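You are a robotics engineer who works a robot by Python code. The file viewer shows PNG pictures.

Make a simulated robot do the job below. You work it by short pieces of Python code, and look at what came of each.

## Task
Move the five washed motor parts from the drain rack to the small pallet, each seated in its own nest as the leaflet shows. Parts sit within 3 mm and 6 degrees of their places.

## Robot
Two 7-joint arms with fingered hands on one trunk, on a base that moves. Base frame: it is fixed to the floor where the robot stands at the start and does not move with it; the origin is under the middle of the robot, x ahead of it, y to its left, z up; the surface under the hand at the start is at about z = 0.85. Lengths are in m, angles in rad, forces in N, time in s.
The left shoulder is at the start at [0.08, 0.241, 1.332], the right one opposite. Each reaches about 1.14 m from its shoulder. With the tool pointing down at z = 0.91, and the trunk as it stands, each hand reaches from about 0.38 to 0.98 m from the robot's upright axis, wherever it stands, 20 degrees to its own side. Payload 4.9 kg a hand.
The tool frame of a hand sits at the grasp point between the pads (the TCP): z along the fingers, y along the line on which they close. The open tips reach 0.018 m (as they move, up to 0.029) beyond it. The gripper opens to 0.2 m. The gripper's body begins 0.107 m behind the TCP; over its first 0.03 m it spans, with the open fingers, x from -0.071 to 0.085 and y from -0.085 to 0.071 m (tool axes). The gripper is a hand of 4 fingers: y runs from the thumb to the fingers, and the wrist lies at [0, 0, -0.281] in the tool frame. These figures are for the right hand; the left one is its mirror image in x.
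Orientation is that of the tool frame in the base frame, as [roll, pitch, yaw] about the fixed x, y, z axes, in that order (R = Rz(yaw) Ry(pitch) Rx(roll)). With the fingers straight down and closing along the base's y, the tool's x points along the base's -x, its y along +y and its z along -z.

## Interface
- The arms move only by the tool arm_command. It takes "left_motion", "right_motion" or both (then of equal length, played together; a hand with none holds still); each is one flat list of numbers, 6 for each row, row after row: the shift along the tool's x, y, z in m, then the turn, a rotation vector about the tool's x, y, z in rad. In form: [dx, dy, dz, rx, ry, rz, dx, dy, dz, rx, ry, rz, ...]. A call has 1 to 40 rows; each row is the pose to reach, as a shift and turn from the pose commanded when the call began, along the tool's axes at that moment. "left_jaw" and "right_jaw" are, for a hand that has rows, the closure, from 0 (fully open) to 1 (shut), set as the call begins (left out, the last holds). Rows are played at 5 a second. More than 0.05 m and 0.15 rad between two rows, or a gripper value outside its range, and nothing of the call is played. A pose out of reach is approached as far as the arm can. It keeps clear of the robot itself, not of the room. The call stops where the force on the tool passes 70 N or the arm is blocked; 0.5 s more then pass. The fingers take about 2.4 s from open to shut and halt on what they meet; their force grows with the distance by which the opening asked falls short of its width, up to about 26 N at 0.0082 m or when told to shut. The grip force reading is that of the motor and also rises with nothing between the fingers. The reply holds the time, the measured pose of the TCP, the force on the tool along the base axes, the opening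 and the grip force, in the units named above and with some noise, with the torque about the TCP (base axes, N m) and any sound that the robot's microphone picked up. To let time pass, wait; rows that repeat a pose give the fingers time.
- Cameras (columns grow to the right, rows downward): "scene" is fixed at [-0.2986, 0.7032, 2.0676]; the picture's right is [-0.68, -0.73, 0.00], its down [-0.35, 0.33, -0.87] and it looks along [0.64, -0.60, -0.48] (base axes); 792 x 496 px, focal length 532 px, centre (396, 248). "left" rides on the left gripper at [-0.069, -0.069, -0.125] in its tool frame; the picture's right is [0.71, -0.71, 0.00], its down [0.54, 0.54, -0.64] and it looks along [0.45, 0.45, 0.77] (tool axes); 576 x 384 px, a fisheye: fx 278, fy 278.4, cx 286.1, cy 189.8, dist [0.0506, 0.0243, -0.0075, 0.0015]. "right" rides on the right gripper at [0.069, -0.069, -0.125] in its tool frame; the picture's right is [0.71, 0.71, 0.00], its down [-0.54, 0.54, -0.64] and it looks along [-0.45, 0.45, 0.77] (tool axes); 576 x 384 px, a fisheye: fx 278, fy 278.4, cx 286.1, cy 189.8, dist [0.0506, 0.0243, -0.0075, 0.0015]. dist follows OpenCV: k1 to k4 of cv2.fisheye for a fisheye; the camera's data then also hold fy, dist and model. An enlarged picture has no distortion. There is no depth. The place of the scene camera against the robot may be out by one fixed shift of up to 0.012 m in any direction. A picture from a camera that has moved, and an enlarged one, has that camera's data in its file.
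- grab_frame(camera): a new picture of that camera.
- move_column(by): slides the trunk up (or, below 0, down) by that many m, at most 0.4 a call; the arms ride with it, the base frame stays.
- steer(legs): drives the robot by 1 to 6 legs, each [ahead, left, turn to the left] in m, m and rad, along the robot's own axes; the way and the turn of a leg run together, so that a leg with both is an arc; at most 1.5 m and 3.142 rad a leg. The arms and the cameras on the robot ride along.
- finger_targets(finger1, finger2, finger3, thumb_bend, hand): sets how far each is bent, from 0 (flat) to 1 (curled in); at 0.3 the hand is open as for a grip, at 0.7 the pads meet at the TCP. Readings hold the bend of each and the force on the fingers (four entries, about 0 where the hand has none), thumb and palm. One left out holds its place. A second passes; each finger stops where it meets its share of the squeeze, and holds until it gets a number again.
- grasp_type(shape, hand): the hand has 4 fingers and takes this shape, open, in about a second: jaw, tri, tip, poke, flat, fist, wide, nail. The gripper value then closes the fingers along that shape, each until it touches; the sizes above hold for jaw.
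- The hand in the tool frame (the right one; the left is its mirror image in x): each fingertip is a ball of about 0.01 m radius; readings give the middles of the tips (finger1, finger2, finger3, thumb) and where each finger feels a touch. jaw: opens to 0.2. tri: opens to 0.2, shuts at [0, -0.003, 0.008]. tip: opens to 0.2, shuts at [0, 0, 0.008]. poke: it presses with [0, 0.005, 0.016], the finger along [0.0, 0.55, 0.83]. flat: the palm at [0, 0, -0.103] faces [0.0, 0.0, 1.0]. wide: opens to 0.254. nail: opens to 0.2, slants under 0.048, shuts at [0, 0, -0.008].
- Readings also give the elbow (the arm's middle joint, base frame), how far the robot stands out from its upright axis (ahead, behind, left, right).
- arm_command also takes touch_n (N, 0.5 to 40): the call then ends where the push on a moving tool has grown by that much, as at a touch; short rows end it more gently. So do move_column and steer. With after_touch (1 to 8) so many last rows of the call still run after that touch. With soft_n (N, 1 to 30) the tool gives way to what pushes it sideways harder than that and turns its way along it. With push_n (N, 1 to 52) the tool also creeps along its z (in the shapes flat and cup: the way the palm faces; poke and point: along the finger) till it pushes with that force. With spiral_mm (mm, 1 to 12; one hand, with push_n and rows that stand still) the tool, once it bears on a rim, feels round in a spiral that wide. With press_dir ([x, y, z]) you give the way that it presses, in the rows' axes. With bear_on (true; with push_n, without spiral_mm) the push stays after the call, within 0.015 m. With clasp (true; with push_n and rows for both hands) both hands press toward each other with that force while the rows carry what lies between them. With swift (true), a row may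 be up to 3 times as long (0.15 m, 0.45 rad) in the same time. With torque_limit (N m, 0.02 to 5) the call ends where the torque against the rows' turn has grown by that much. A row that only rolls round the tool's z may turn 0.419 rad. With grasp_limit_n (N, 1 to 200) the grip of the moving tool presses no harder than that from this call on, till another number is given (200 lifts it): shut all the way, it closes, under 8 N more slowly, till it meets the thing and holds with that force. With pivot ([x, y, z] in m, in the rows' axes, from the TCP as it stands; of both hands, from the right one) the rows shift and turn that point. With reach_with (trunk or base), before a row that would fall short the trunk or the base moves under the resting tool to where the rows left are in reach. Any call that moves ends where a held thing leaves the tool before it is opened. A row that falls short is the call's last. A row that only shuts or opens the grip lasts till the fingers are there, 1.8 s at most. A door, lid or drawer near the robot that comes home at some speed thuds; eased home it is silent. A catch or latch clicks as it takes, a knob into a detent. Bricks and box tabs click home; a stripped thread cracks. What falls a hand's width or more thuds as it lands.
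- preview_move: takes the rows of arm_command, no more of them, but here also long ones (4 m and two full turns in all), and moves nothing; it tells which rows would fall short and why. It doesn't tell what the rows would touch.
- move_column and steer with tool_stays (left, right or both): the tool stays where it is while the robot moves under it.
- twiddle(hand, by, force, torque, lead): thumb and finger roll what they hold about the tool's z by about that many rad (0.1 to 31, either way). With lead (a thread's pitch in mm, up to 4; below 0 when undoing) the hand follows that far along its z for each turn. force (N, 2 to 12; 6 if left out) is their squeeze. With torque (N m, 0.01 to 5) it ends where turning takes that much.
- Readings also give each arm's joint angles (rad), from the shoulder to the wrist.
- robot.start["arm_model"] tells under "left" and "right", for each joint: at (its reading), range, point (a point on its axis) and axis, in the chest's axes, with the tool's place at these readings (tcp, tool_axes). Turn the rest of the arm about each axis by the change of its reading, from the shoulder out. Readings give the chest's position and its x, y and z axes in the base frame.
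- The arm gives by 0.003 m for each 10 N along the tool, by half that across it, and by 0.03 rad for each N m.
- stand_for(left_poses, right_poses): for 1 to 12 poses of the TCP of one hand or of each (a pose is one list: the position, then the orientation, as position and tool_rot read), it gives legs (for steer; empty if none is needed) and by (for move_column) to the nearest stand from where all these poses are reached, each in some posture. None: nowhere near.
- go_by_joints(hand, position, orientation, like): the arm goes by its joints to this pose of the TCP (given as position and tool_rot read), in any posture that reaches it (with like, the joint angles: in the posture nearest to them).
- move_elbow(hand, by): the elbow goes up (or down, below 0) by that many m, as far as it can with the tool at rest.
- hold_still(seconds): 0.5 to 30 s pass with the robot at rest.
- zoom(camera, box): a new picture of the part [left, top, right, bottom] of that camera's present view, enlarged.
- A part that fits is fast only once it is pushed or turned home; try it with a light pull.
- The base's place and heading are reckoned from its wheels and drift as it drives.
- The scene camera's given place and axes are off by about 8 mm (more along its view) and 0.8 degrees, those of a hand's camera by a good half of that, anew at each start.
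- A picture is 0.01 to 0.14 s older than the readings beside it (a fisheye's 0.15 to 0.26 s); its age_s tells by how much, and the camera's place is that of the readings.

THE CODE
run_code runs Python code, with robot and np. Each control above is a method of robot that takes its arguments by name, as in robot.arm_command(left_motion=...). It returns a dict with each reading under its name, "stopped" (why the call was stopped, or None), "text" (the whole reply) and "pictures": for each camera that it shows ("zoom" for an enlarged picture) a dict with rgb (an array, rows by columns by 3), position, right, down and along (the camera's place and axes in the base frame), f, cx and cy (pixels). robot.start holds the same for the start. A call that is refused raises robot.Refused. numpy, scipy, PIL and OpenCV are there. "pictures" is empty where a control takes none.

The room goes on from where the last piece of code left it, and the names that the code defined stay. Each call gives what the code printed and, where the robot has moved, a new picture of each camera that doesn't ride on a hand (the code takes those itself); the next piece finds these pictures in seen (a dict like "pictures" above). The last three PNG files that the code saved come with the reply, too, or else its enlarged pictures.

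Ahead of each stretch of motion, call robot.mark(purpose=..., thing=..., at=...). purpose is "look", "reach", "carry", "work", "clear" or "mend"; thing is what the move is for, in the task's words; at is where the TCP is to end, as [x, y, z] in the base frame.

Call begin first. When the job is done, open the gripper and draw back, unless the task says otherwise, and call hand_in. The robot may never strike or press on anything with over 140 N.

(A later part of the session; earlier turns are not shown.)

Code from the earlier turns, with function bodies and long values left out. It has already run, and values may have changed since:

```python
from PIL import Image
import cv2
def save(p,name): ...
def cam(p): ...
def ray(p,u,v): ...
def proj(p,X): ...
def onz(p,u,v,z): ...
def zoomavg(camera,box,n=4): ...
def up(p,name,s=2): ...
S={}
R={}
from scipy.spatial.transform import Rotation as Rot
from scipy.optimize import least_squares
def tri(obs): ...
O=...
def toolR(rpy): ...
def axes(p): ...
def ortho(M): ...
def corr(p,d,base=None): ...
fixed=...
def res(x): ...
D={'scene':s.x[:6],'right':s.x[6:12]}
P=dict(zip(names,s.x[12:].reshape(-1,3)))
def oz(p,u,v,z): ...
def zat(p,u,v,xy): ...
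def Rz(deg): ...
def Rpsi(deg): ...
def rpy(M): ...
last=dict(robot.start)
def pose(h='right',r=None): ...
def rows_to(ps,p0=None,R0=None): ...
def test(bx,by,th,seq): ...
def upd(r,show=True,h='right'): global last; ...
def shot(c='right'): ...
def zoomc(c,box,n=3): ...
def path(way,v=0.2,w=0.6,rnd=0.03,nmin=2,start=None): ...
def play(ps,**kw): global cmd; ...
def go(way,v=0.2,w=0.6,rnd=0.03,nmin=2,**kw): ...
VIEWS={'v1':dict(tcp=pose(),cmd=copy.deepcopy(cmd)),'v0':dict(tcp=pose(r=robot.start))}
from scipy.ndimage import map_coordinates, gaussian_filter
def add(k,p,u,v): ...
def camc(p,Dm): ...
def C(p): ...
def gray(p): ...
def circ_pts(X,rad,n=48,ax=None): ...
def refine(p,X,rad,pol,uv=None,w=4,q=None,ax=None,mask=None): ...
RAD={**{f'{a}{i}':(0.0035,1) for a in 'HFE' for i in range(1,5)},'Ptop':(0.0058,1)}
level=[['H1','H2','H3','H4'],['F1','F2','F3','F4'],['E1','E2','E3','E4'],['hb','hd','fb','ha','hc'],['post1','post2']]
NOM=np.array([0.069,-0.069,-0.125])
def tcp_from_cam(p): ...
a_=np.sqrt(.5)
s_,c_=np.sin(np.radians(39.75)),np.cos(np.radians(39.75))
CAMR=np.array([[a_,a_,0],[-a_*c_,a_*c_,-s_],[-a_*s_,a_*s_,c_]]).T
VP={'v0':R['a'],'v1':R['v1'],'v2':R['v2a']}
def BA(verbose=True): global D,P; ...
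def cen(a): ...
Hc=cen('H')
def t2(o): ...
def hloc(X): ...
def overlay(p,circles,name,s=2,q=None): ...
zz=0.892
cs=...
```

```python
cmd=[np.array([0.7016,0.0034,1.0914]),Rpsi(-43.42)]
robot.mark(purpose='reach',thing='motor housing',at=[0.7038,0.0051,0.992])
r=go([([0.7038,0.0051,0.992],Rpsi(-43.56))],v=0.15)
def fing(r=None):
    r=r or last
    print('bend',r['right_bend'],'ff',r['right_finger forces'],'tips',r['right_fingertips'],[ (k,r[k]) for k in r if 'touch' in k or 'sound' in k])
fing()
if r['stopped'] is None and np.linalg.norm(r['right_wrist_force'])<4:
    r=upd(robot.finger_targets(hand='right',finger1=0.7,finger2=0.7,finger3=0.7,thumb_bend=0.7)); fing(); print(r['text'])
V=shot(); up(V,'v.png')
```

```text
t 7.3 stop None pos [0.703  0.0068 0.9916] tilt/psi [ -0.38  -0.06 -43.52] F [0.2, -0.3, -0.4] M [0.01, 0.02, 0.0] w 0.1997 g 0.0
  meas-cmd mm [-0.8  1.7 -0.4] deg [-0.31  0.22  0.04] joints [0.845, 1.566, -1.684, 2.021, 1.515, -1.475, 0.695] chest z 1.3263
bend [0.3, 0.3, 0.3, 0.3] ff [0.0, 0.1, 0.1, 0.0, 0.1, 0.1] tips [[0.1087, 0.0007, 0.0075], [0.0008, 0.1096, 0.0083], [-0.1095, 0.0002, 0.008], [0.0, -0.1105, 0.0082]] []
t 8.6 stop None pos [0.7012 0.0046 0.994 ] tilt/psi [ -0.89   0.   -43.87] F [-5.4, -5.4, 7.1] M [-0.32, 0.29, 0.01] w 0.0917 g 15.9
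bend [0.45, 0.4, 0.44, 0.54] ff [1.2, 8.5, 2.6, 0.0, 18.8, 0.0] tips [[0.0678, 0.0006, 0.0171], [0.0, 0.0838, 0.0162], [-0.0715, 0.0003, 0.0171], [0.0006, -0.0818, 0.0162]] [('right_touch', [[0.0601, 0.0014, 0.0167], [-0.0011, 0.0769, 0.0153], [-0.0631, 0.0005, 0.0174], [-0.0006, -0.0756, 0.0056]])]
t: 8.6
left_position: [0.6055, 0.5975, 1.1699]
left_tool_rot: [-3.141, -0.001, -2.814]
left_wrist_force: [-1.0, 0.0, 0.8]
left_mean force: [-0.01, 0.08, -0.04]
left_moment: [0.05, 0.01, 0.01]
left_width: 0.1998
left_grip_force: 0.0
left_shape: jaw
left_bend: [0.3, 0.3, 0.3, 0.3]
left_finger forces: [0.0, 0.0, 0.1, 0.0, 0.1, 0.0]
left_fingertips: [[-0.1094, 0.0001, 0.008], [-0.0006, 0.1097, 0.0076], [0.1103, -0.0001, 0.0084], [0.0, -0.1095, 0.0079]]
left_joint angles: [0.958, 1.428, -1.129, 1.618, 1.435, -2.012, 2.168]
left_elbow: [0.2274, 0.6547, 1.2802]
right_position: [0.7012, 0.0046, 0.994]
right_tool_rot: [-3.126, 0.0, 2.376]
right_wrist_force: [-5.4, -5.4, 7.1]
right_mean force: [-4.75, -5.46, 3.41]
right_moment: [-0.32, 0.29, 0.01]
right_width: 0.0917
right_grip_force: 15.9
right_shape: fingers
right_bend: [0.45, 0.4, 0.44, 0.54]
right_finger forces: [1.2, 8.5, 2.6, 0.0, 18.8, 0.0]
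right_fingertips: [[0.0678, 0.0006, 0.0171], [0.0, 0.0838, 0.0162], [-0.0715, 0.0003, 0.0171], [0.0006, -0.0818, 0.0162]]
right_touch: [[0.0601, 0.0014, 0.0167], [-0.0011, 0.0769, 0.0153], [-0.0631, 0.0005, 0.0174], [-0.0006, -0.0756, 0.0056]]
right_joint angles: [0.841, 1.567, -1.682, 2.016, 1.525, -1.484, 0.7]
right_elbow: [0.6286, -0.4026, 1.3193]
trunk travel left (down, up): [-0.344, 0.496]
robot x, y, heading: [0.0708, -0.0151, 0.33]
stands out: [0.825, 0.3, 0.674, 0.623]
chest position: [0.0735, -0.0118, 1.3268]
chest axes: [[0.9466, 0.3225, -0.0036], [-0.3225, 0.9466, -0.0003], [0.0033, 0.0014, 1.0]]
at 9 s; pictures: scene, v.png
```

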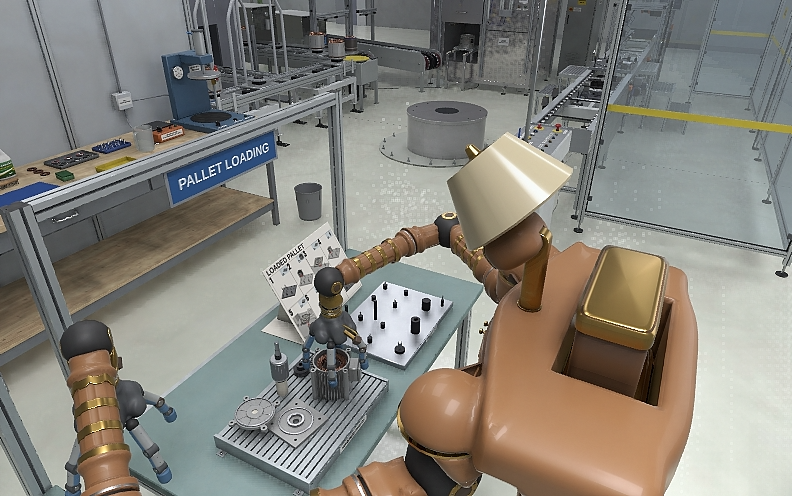

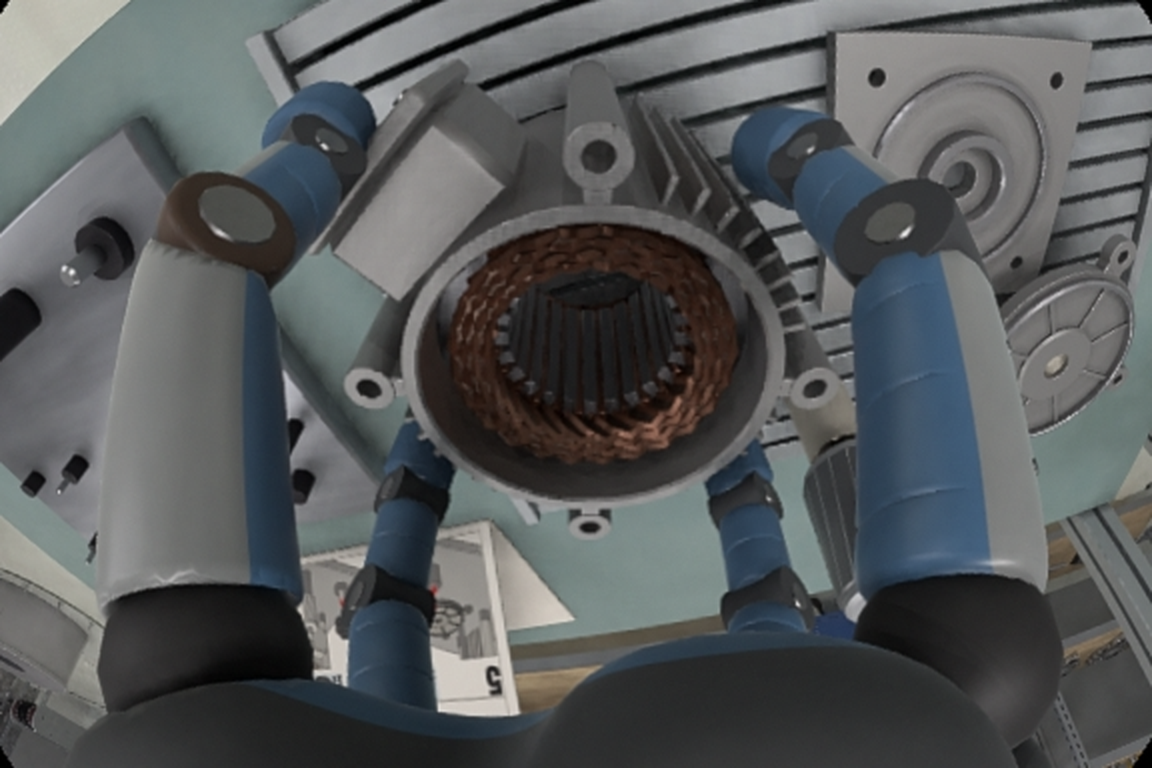

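```python
V=shot(); up(V,'v.png'); print(cam(V))
S['g']=zoomc('scene',[270,325,402,407]); 
overlay(S['g'],[(P['H%d'%i],0.004) for i in range(1,5)]+[(P['H%d'%i]-[0,0,0.11],0.008) for i in range(3,5)],'sg.png')
R['g']=zoomc('right',[150,10,440,290]); up(R['g'],'rg.png')
```

```text
{'position': array([0.6037, 0.0036, 1.1197]), 'right': array([-0.0202,  0.9997, -0.0139]), 'down': array([0.7726, 0.0244, 0.6344]), 'along': array([ 0.6346,  0.0021, -0.7729]), 'f': 278.0, 'cx': 286.1, 'cy': 189.8, 'fy': 278.4, 'dist': array([ 0.0506,  0.0243, -0.0075,  0.0015]), 'model': 'fisheye', 'age_s': 0.173, 'cam': 'right'}
at 9 s; pictures: v.png, sg.png, rg.png
```

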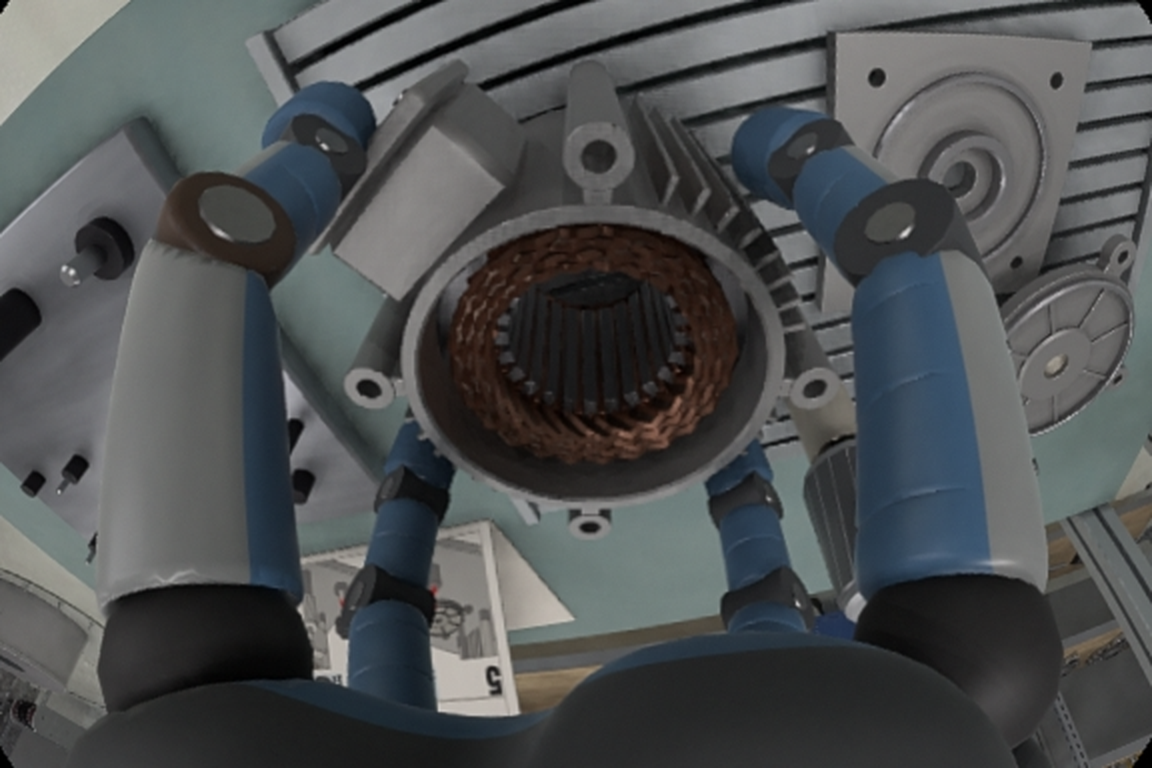

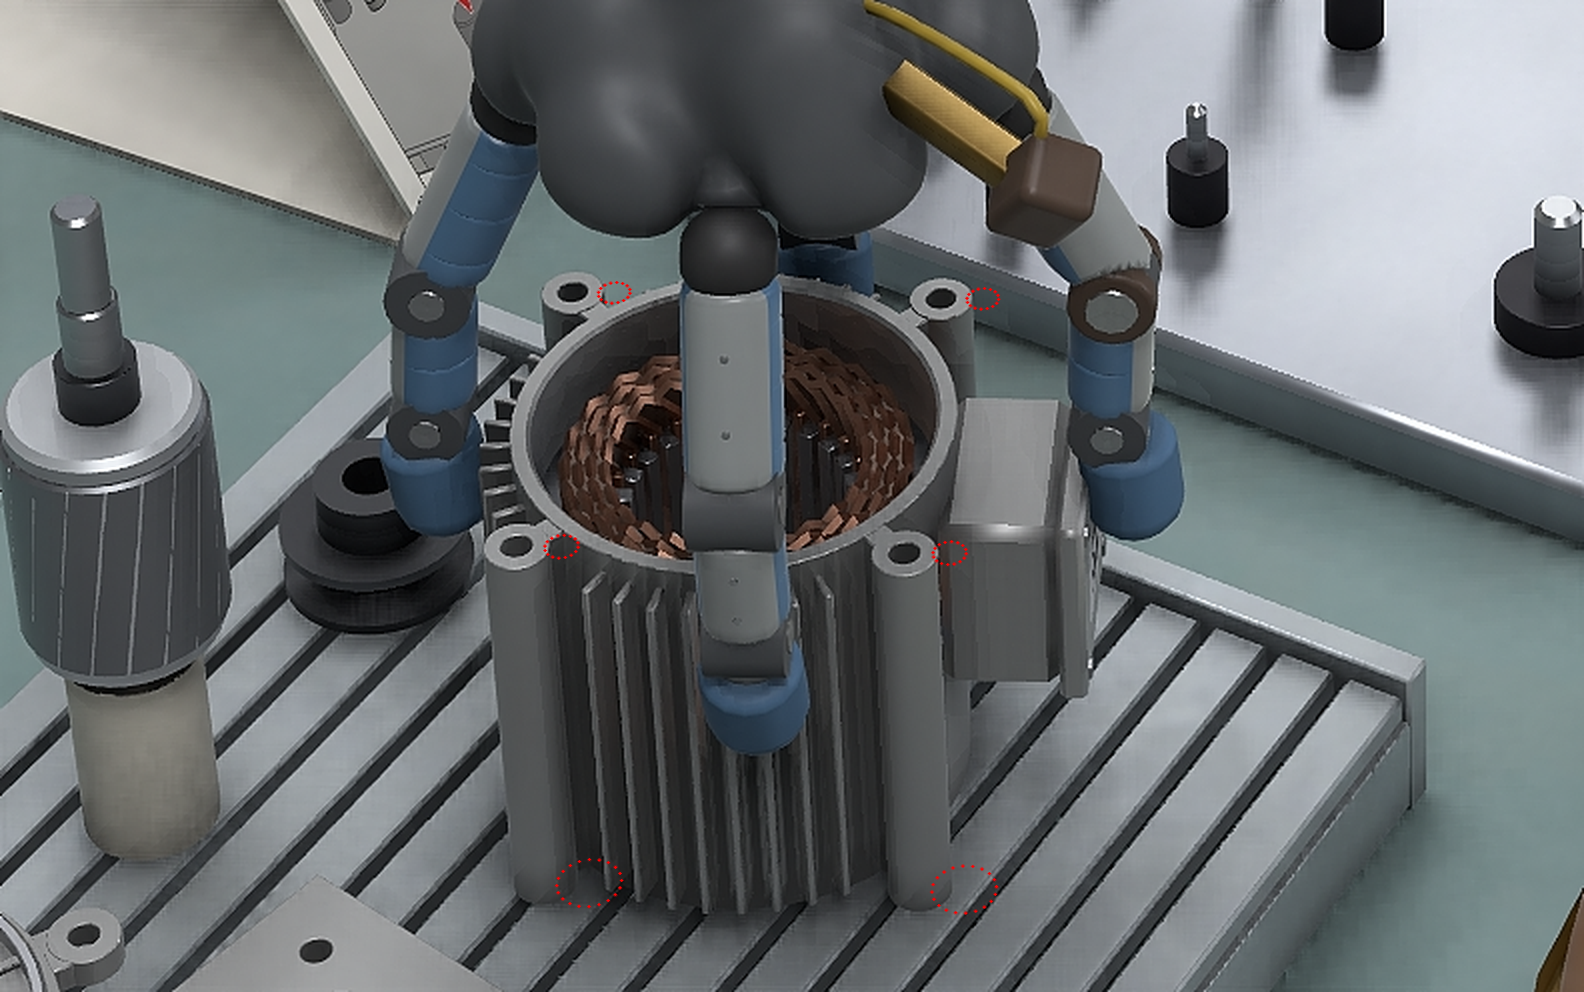

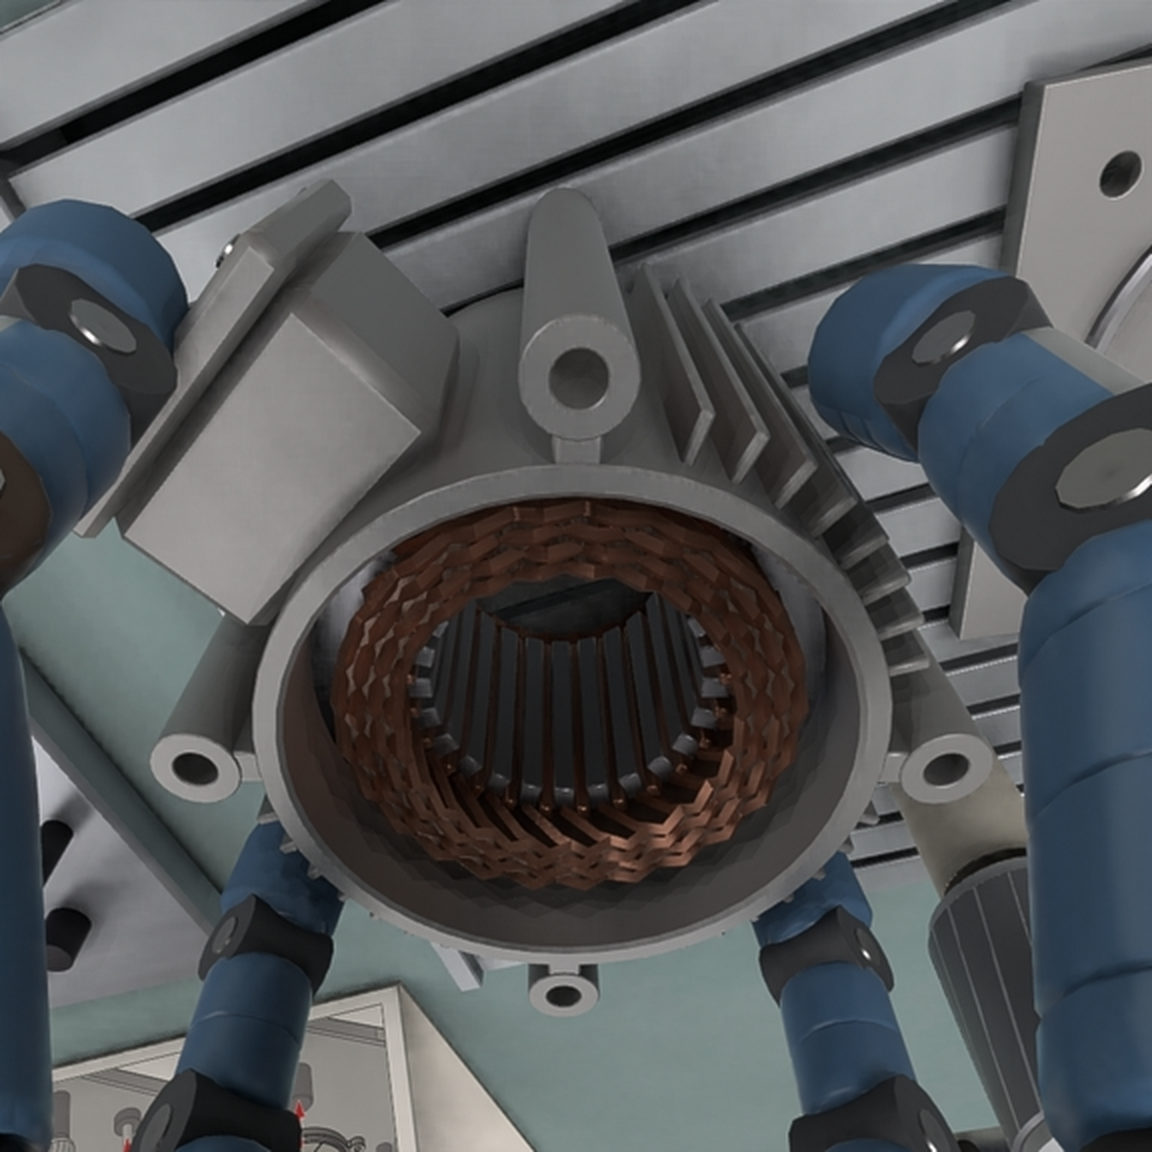

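```python
robot.mark(purpose='carry',thing='motor housing',at=[0.7038,0.0051,1.012])
p0,R0=cmd
r=play([(p0+[0,0,z],R0) for z in (0.0003,0.001,0.003,0.007,0.012,0.017,0.02)]); fing()
S['g2']=zoomc('scene',[270,325,402,407]); up(S['g2'],'sg.png')
R['g2']=zoomc('right',[150,10,440,290]); up(R['g2'],'rg.png')
```

```text
t 10.5 stop None pos [0.701  0.0033 1.005 ] tilt/psi [ -0.55   0.17 -43.69] F [-3.4, -2.8, -14.9] M [-0.09, 0.09, 0.05] w 0.0835 g 18.6
  meas-cmd mm [-2.8 -1.8 -7. ] deg [-0.28  0.5  -0.13] joints [0.853, 1.574, -1.66, 2.032, 1.538, -1.492, 0.7] chest z 1.3262
bend [0.46, 0.37, 0.45, 0.56] ff [4.2, 13.4, 4.2, 0.0, 15.9, 0.0] tips [[0.065, -0.001, 0.0176], [0.0007, 0.0888, 0.0156], [-0.0689, -0.0022, 0.0175], [0.0, -0.0744, 0.0171]] [('right_touch', [[0.0582, 0.0019, 0.018], [0.0002, 0.0833, 0.0135], [-0.0624, 0.0006, 0.0177], [-0.0005, -0.0681, 0.0157]])]
at 10 s; pictures: scene, sg.png, rg.png
```

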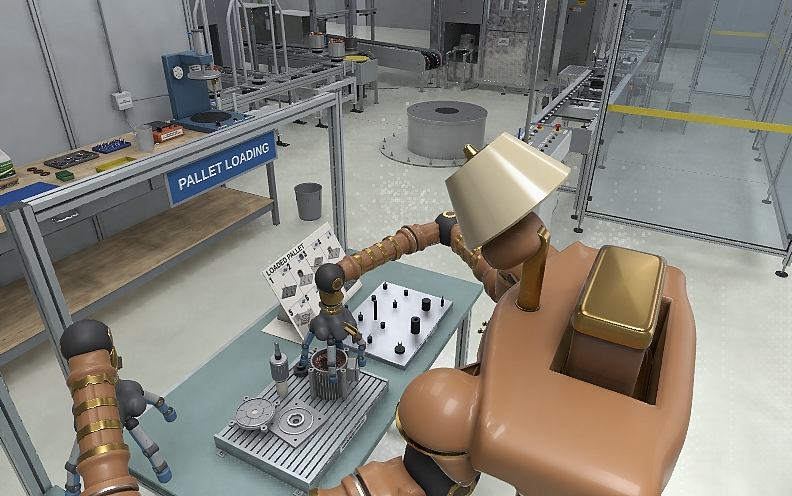

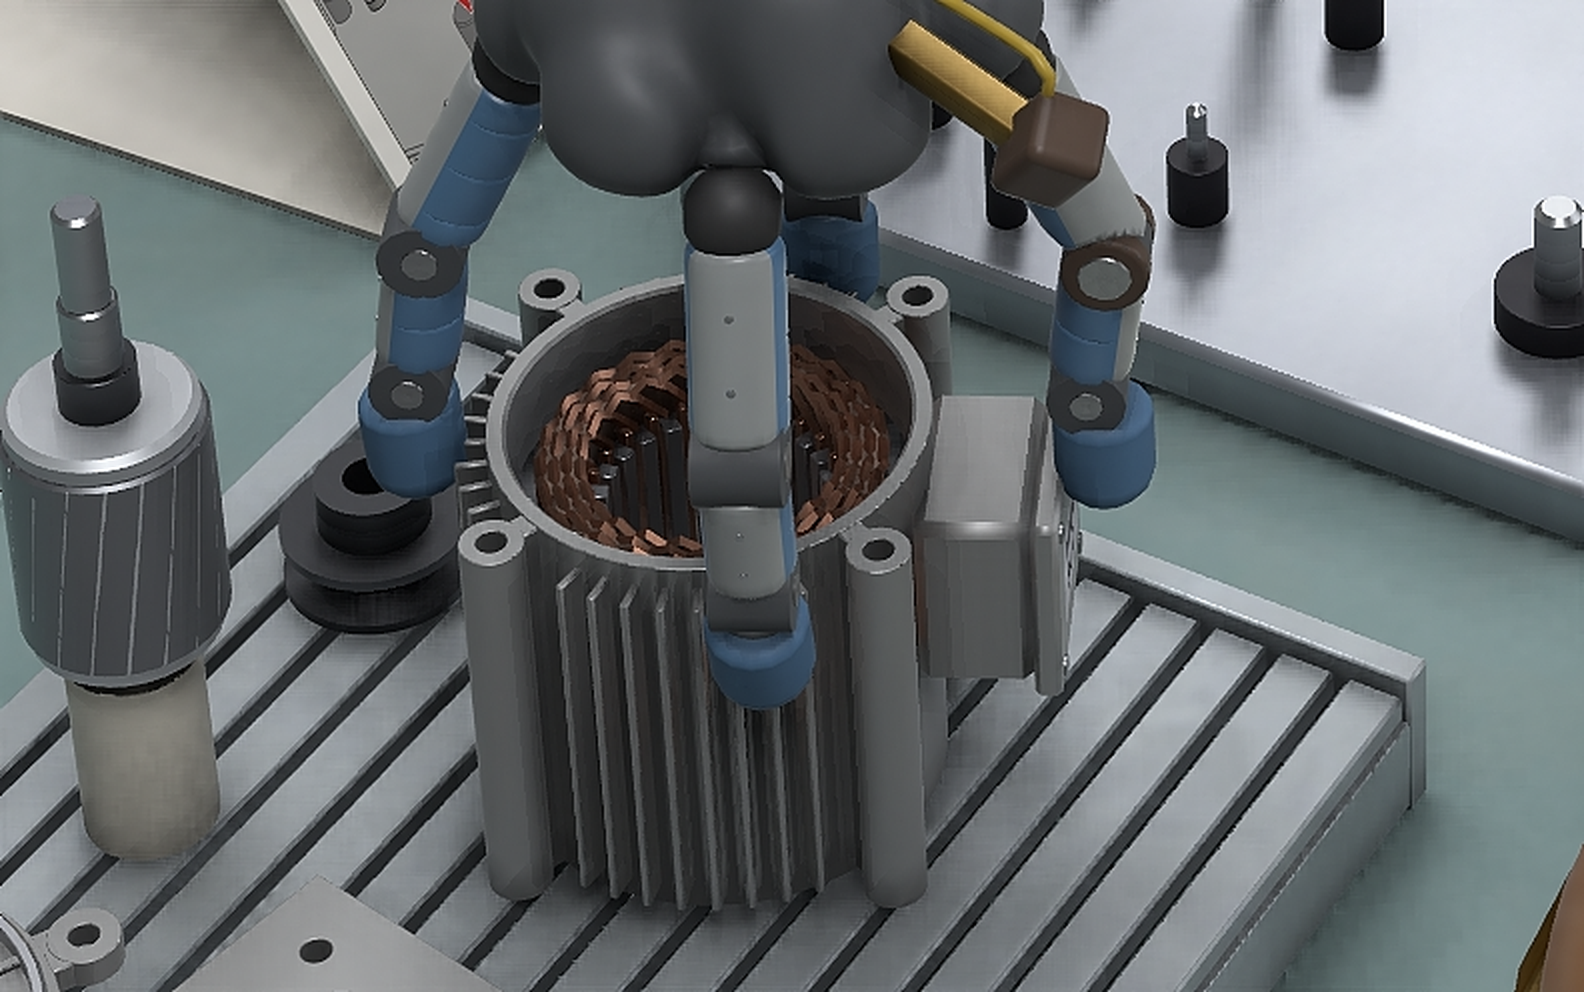

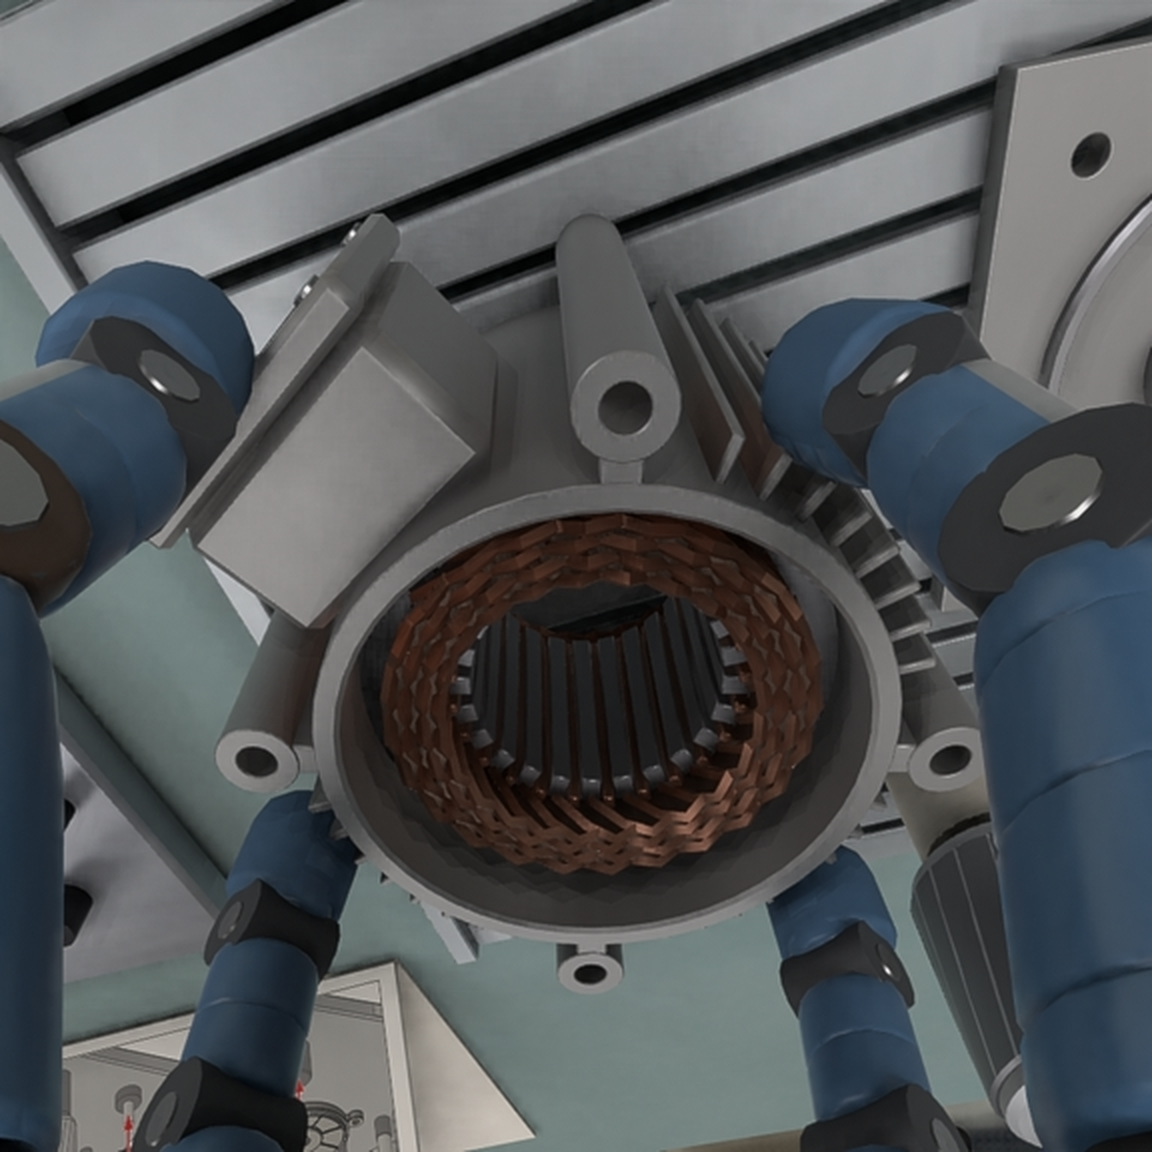

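```python
def lugs(r=0.066): return np.array([[r*np.cos(a),r*np.sin(a),0] for a in np.radians([0,-90,180,90])])
def fitpart(obs,x0,model,tiltprior=0.05):
    """obs: (camera dict, index, u, v in 2x px); x=[x,y,z,rx,ry,yaw]"""
    def pts(x): return x[:3]+model@(Rot.from_rotvec([x[3],x[4],0]).as_matrix()@Rz(np.degrees(x[5]))).T
    def f(x):
        X=pts(x); return np.r_[np.concatenate([proj(q,X[i])[0]*2-[u,v] for q,i,u,v in obs]),x[3:5]/tiltprior]
    s=least_squares(f,x0,x_scale=0.001); return s.x,s.fun
def holes(p,guess,Xs,q=None,rad=0.0039,w=4):
    out=[]
    for i,(u,v) in guess.items():
        c,rr,e=refine(p,Xs[i],rad,1,uv=(u,v),w=w,q=q); out.append((q or C(p),i,*c))
    return out
HX=[P['H%d'%i] for i in range(1,5)]
for p,g in [(S['g'],{0:(573,292),1:(940,298),2:(905,552),3:(516,546)}),(S['g2'],{0:(549,288),1:(917,295),2:(879,549),3:(492,542)})]:
    o=holes(p,g,HX)
    x,f=fitpart(o,np.r_[Hc,0,0,0.025],lugs(),1e-4); print('level',x,np.round(f,1))
    print('at z=1',np.mean([onz(q,u/2,v/2,Hc[2]) for q,i,u,v in o],0))
o2=holes(R['g2'],{0:(590,972),1:(255,761),2:(626,407),3:(947,759)},HX)
x,f=fitpart(o+o2,np.r_[Hc,0,0,0.025],lugs()); print(x,np.round(f,1))
x,f=fitpart(o2,np.r_[Hc,0,0,0.025],lugs()); print(x,np.round(f,1))
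```

```text
level [ 0.7105  0.0133  1.0004 -0.     -0.      0.0221] [-0.3  0.   0.1  0.4  0.2 -0.1 -0.  -0.3 -0.  -0. ]
at z=1 [0.711  0.013  0.9999]
level [ 0.7157  0.0169  1.0003 -0.     -0.      0.0198] [-0.1  0.1 -0.   0.2  0.2 -0.  -0.1 -0.2 -0.  -0. ]
at z=1 [0.716  0.0167 0.9999]
[ 0.7163  0.0169  1.0006 -0.0022 -0.004   0.0199] [-1.5 -2.7 -1.4 -2.4 -1.2 -1.4 -1.5 -1.9  0.  -2.2  0.7 -2.3 -0.4 -1.5 -0.7 -1.9 -0.  -0.1]
[ 0.7163  0.0169  1.0011 -0.0035 -0.005   0.0195] [ 0.   0.  -0.  -0.   0.   0.   0.  -0.  -0.1 -0.1]
at 10 s; pictures: none, as the robot has not moved
```

```python
robot.mark(purpose='mend',thing='motor housing',at=[0.7080,0.0080,0.989])
p0,R0=cmd; R1=Rpsi(-43.85); t=np.array([0.7080,0.0080,0.989])
r=play([(p0-[0,0,0.003],R0),(p0-[0,0,0.006],R0),(p0-[0,0,0.008],R0)]+[(p0-[0,0,0.008]+(t-p0+[0,0,0.008])*s,R1) for s in (0.25,0.6,0.9,1)],right_jaw=0.17); fing()
r=play([tuple(cmd)]*8,right_jaw=1.0); fing(); print(r['right_mean force'])
```

```text
t 13.1 stop None pos [0.7071 0.0082 0.9893] tilt/psi [ -0.03   0.   -43.87] F [-0.7, 0.2, 1.0] M [-0.01, 0.01, 0.0] w 0.166 g 0.0
  meas-cmd mm [-0.9  0.2  0.3] deg [-0.02  0.02 -0.02] joints [0.843, 1.541, -1.693, 2.009, 1.489, -1.471, 0.696] chest z 1.3342
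bend [0.37, 0.37, 0.37, 0.37] ff [0.1, 0.0, 0.0, 0.0, 0.0, 0.0] tips [[0.0924, 0.0003, 0.009], [-0.0002, 0.0933, 0.0079], [-0.0918, 0.0, 0.0082], [-0.001, -0.0928, 0.0078]] []
t 15.7 stop None pos [0.7061 0.0085 0.9881] tilt/psi [ -0.15   0.   -43.87] F [-1.8, -0.8, 0.6] M [-0.04, 0.02, -0.03] w 0.1318 g 26.4
  meas-cmd mm [-1.9  0.5 -0.9] deg [-0.11  0.1  -0.02] joints [0.843, 1.541, -1.695, 2.009, 1.489, -1.473, 0.696] chest z 1.3342
bend [0.47, 0.41, 0.46, 0.43] ff [22.2, 23.4, 23.0, 0.0, 26.1, 0.0] tips [[0.0677, 0.0, 0.0081], [-0.0001, 0.0833, 0.0083], [-0.0689, -0.0003, 0.0079], [0.0, -0.0813, 0.0078]] [('right_touch', [[0.0604, 0.001, 0.0077], [-0.0002, 0.0765, 0.0078], [-0.063, 0.001, 0.0079], [-0.0002, -0.0736, 0.008]])]
[-0.23, -0.16, -0.02]
at 16 s; pictures: scene
```

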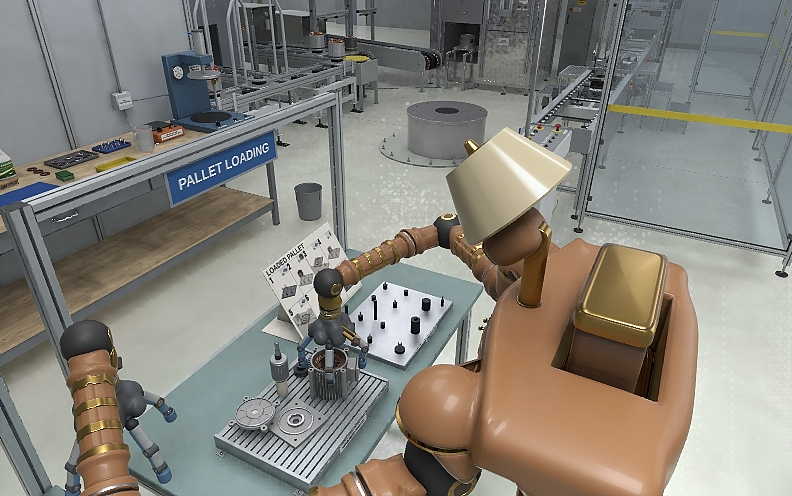

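```python
robot.mark(purpose='carry',thing='motor housing',at=[0.708,0.008,1.02])
p0,R0=cmd
r=play([(p0+[0,0,z],R0) for z in (0.002,0.006,0.012,0.019,0.026,0.03,0.031)]); fing()
S['g2']=zoomc('scene',[270,325,402,407]); up(S['g2'],'sg.png')
R['g2']=zoomc('right',[150,10,440,290]); up(R['g2'],'rg.png')
```

```text
t 17.9 stop stopped in row 7 (right hand): the held thing left the tool; the commanded pose is now the measured one pos [0.7066 0.0096 1.0326] tilt/psi [  0.03   0.   -43.87] F [-1.4, -0.3, -1.6] M [0.05, -0.06, 0.06] w 0.0628 g 0.1
STOPPED; cmd not updated
  meas-cmd mm [-1.4  1.6 43.6] deg [ 0.02 -0.02 -0.02] joints [0.843, 1.571, -1.627, 2.016, 1.543, -1.52, 0.696] chest z 1.3378
bend [0.6, 0.58, 0.6, 0.56] ff [0.0, 0.0, 0.1, 0.1, 0.1, 0.1] tips [[0.0353, 0.0, 0.007], [0.0004, 0.0394, 0.0082], [-0.0337, 0.0002, 0.0073], [-0.0002, -0.0441, 0.0075]] []
at 20 s; pictures: scene, sg.png, rg.png
```

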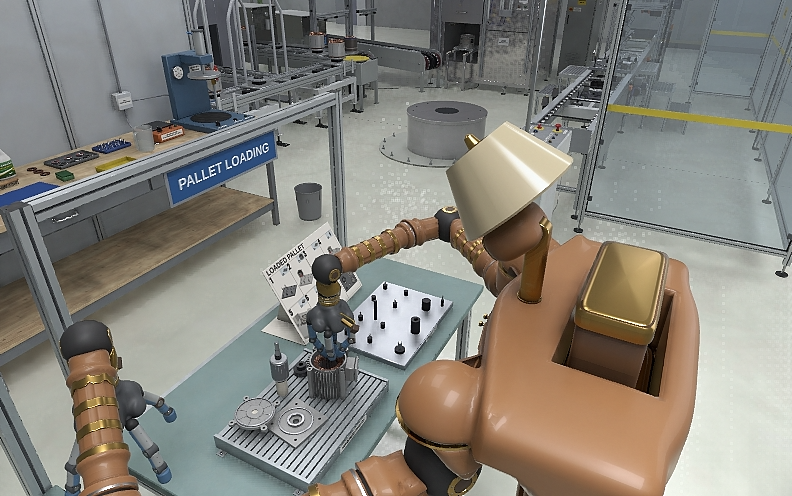

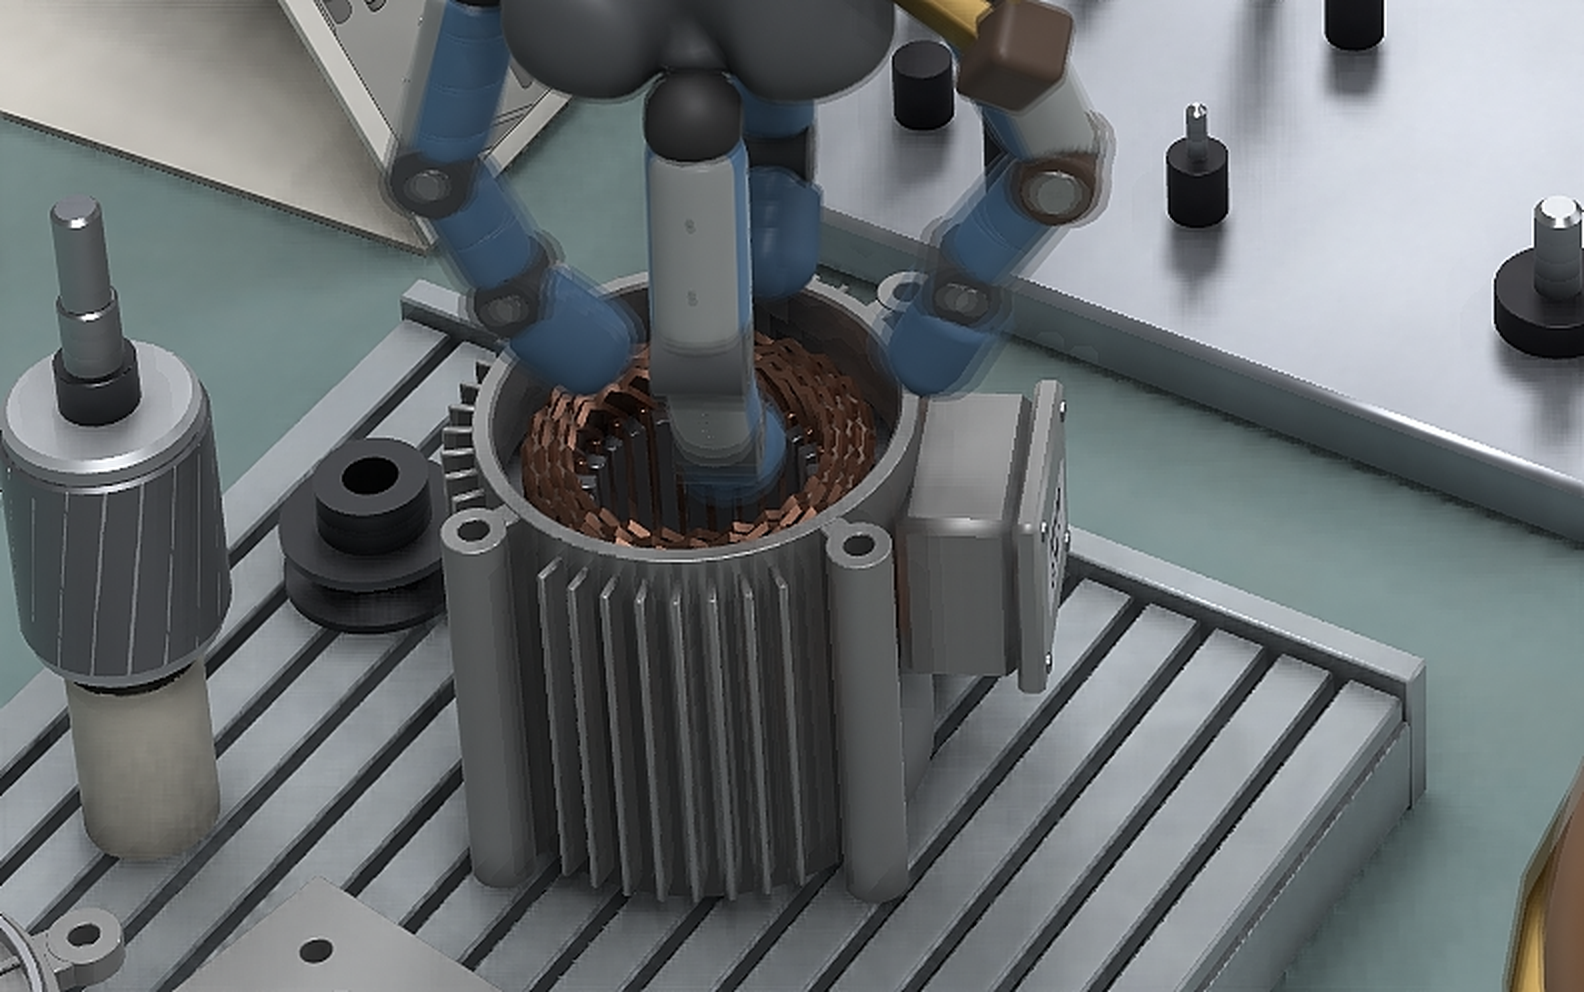

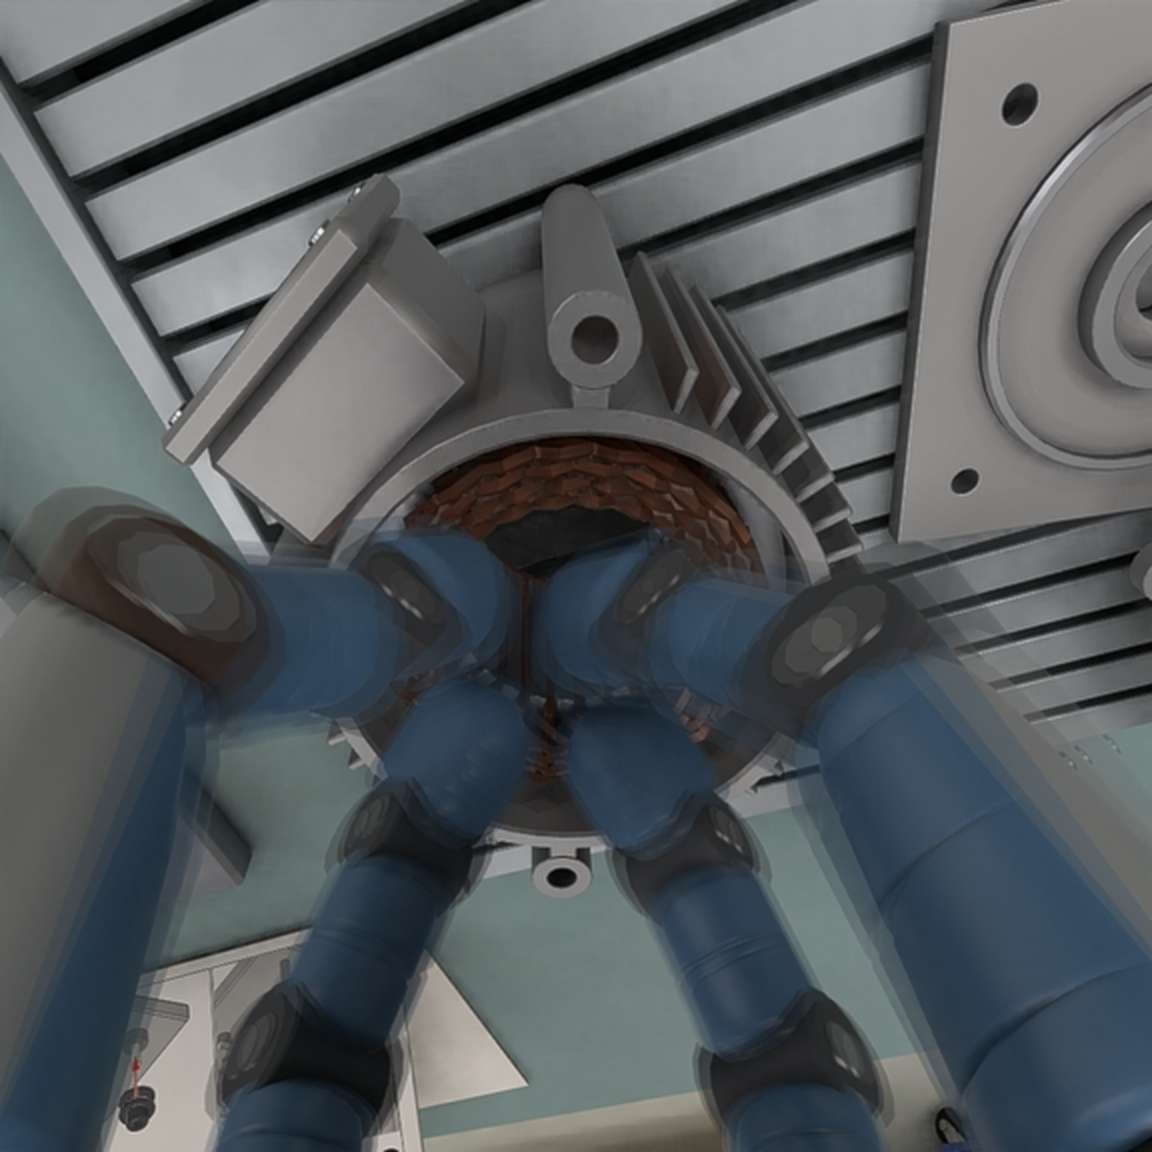

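```python
print(last['text'].split('\n')[:3],[ (k,last[k]) for k in last if 'sound' in k])
S['g2']=zoomc('scene',[270,325,402,407]); 
R['g3']=zoomc('right',[150,10,440,290]); up(R['g3'],'rg.png')
R['g3b']=zoomc('right',[380,0,570,190]); up(R['g3b'],'rgb.png'); up(S['g2'],'sg.png')
print(tcp_from_cam(R['g3'])[0])
```

```text
['t: 17.9', 'left_position: [0.605, 0.5978, 1.1669]', 'left_tool_rot: [-3.139, -0.001, -2.814]'] []
[0.7061 0.0095 1.0328]
at 20 s; pictures: rg.png, rgb.png, sg.png
```

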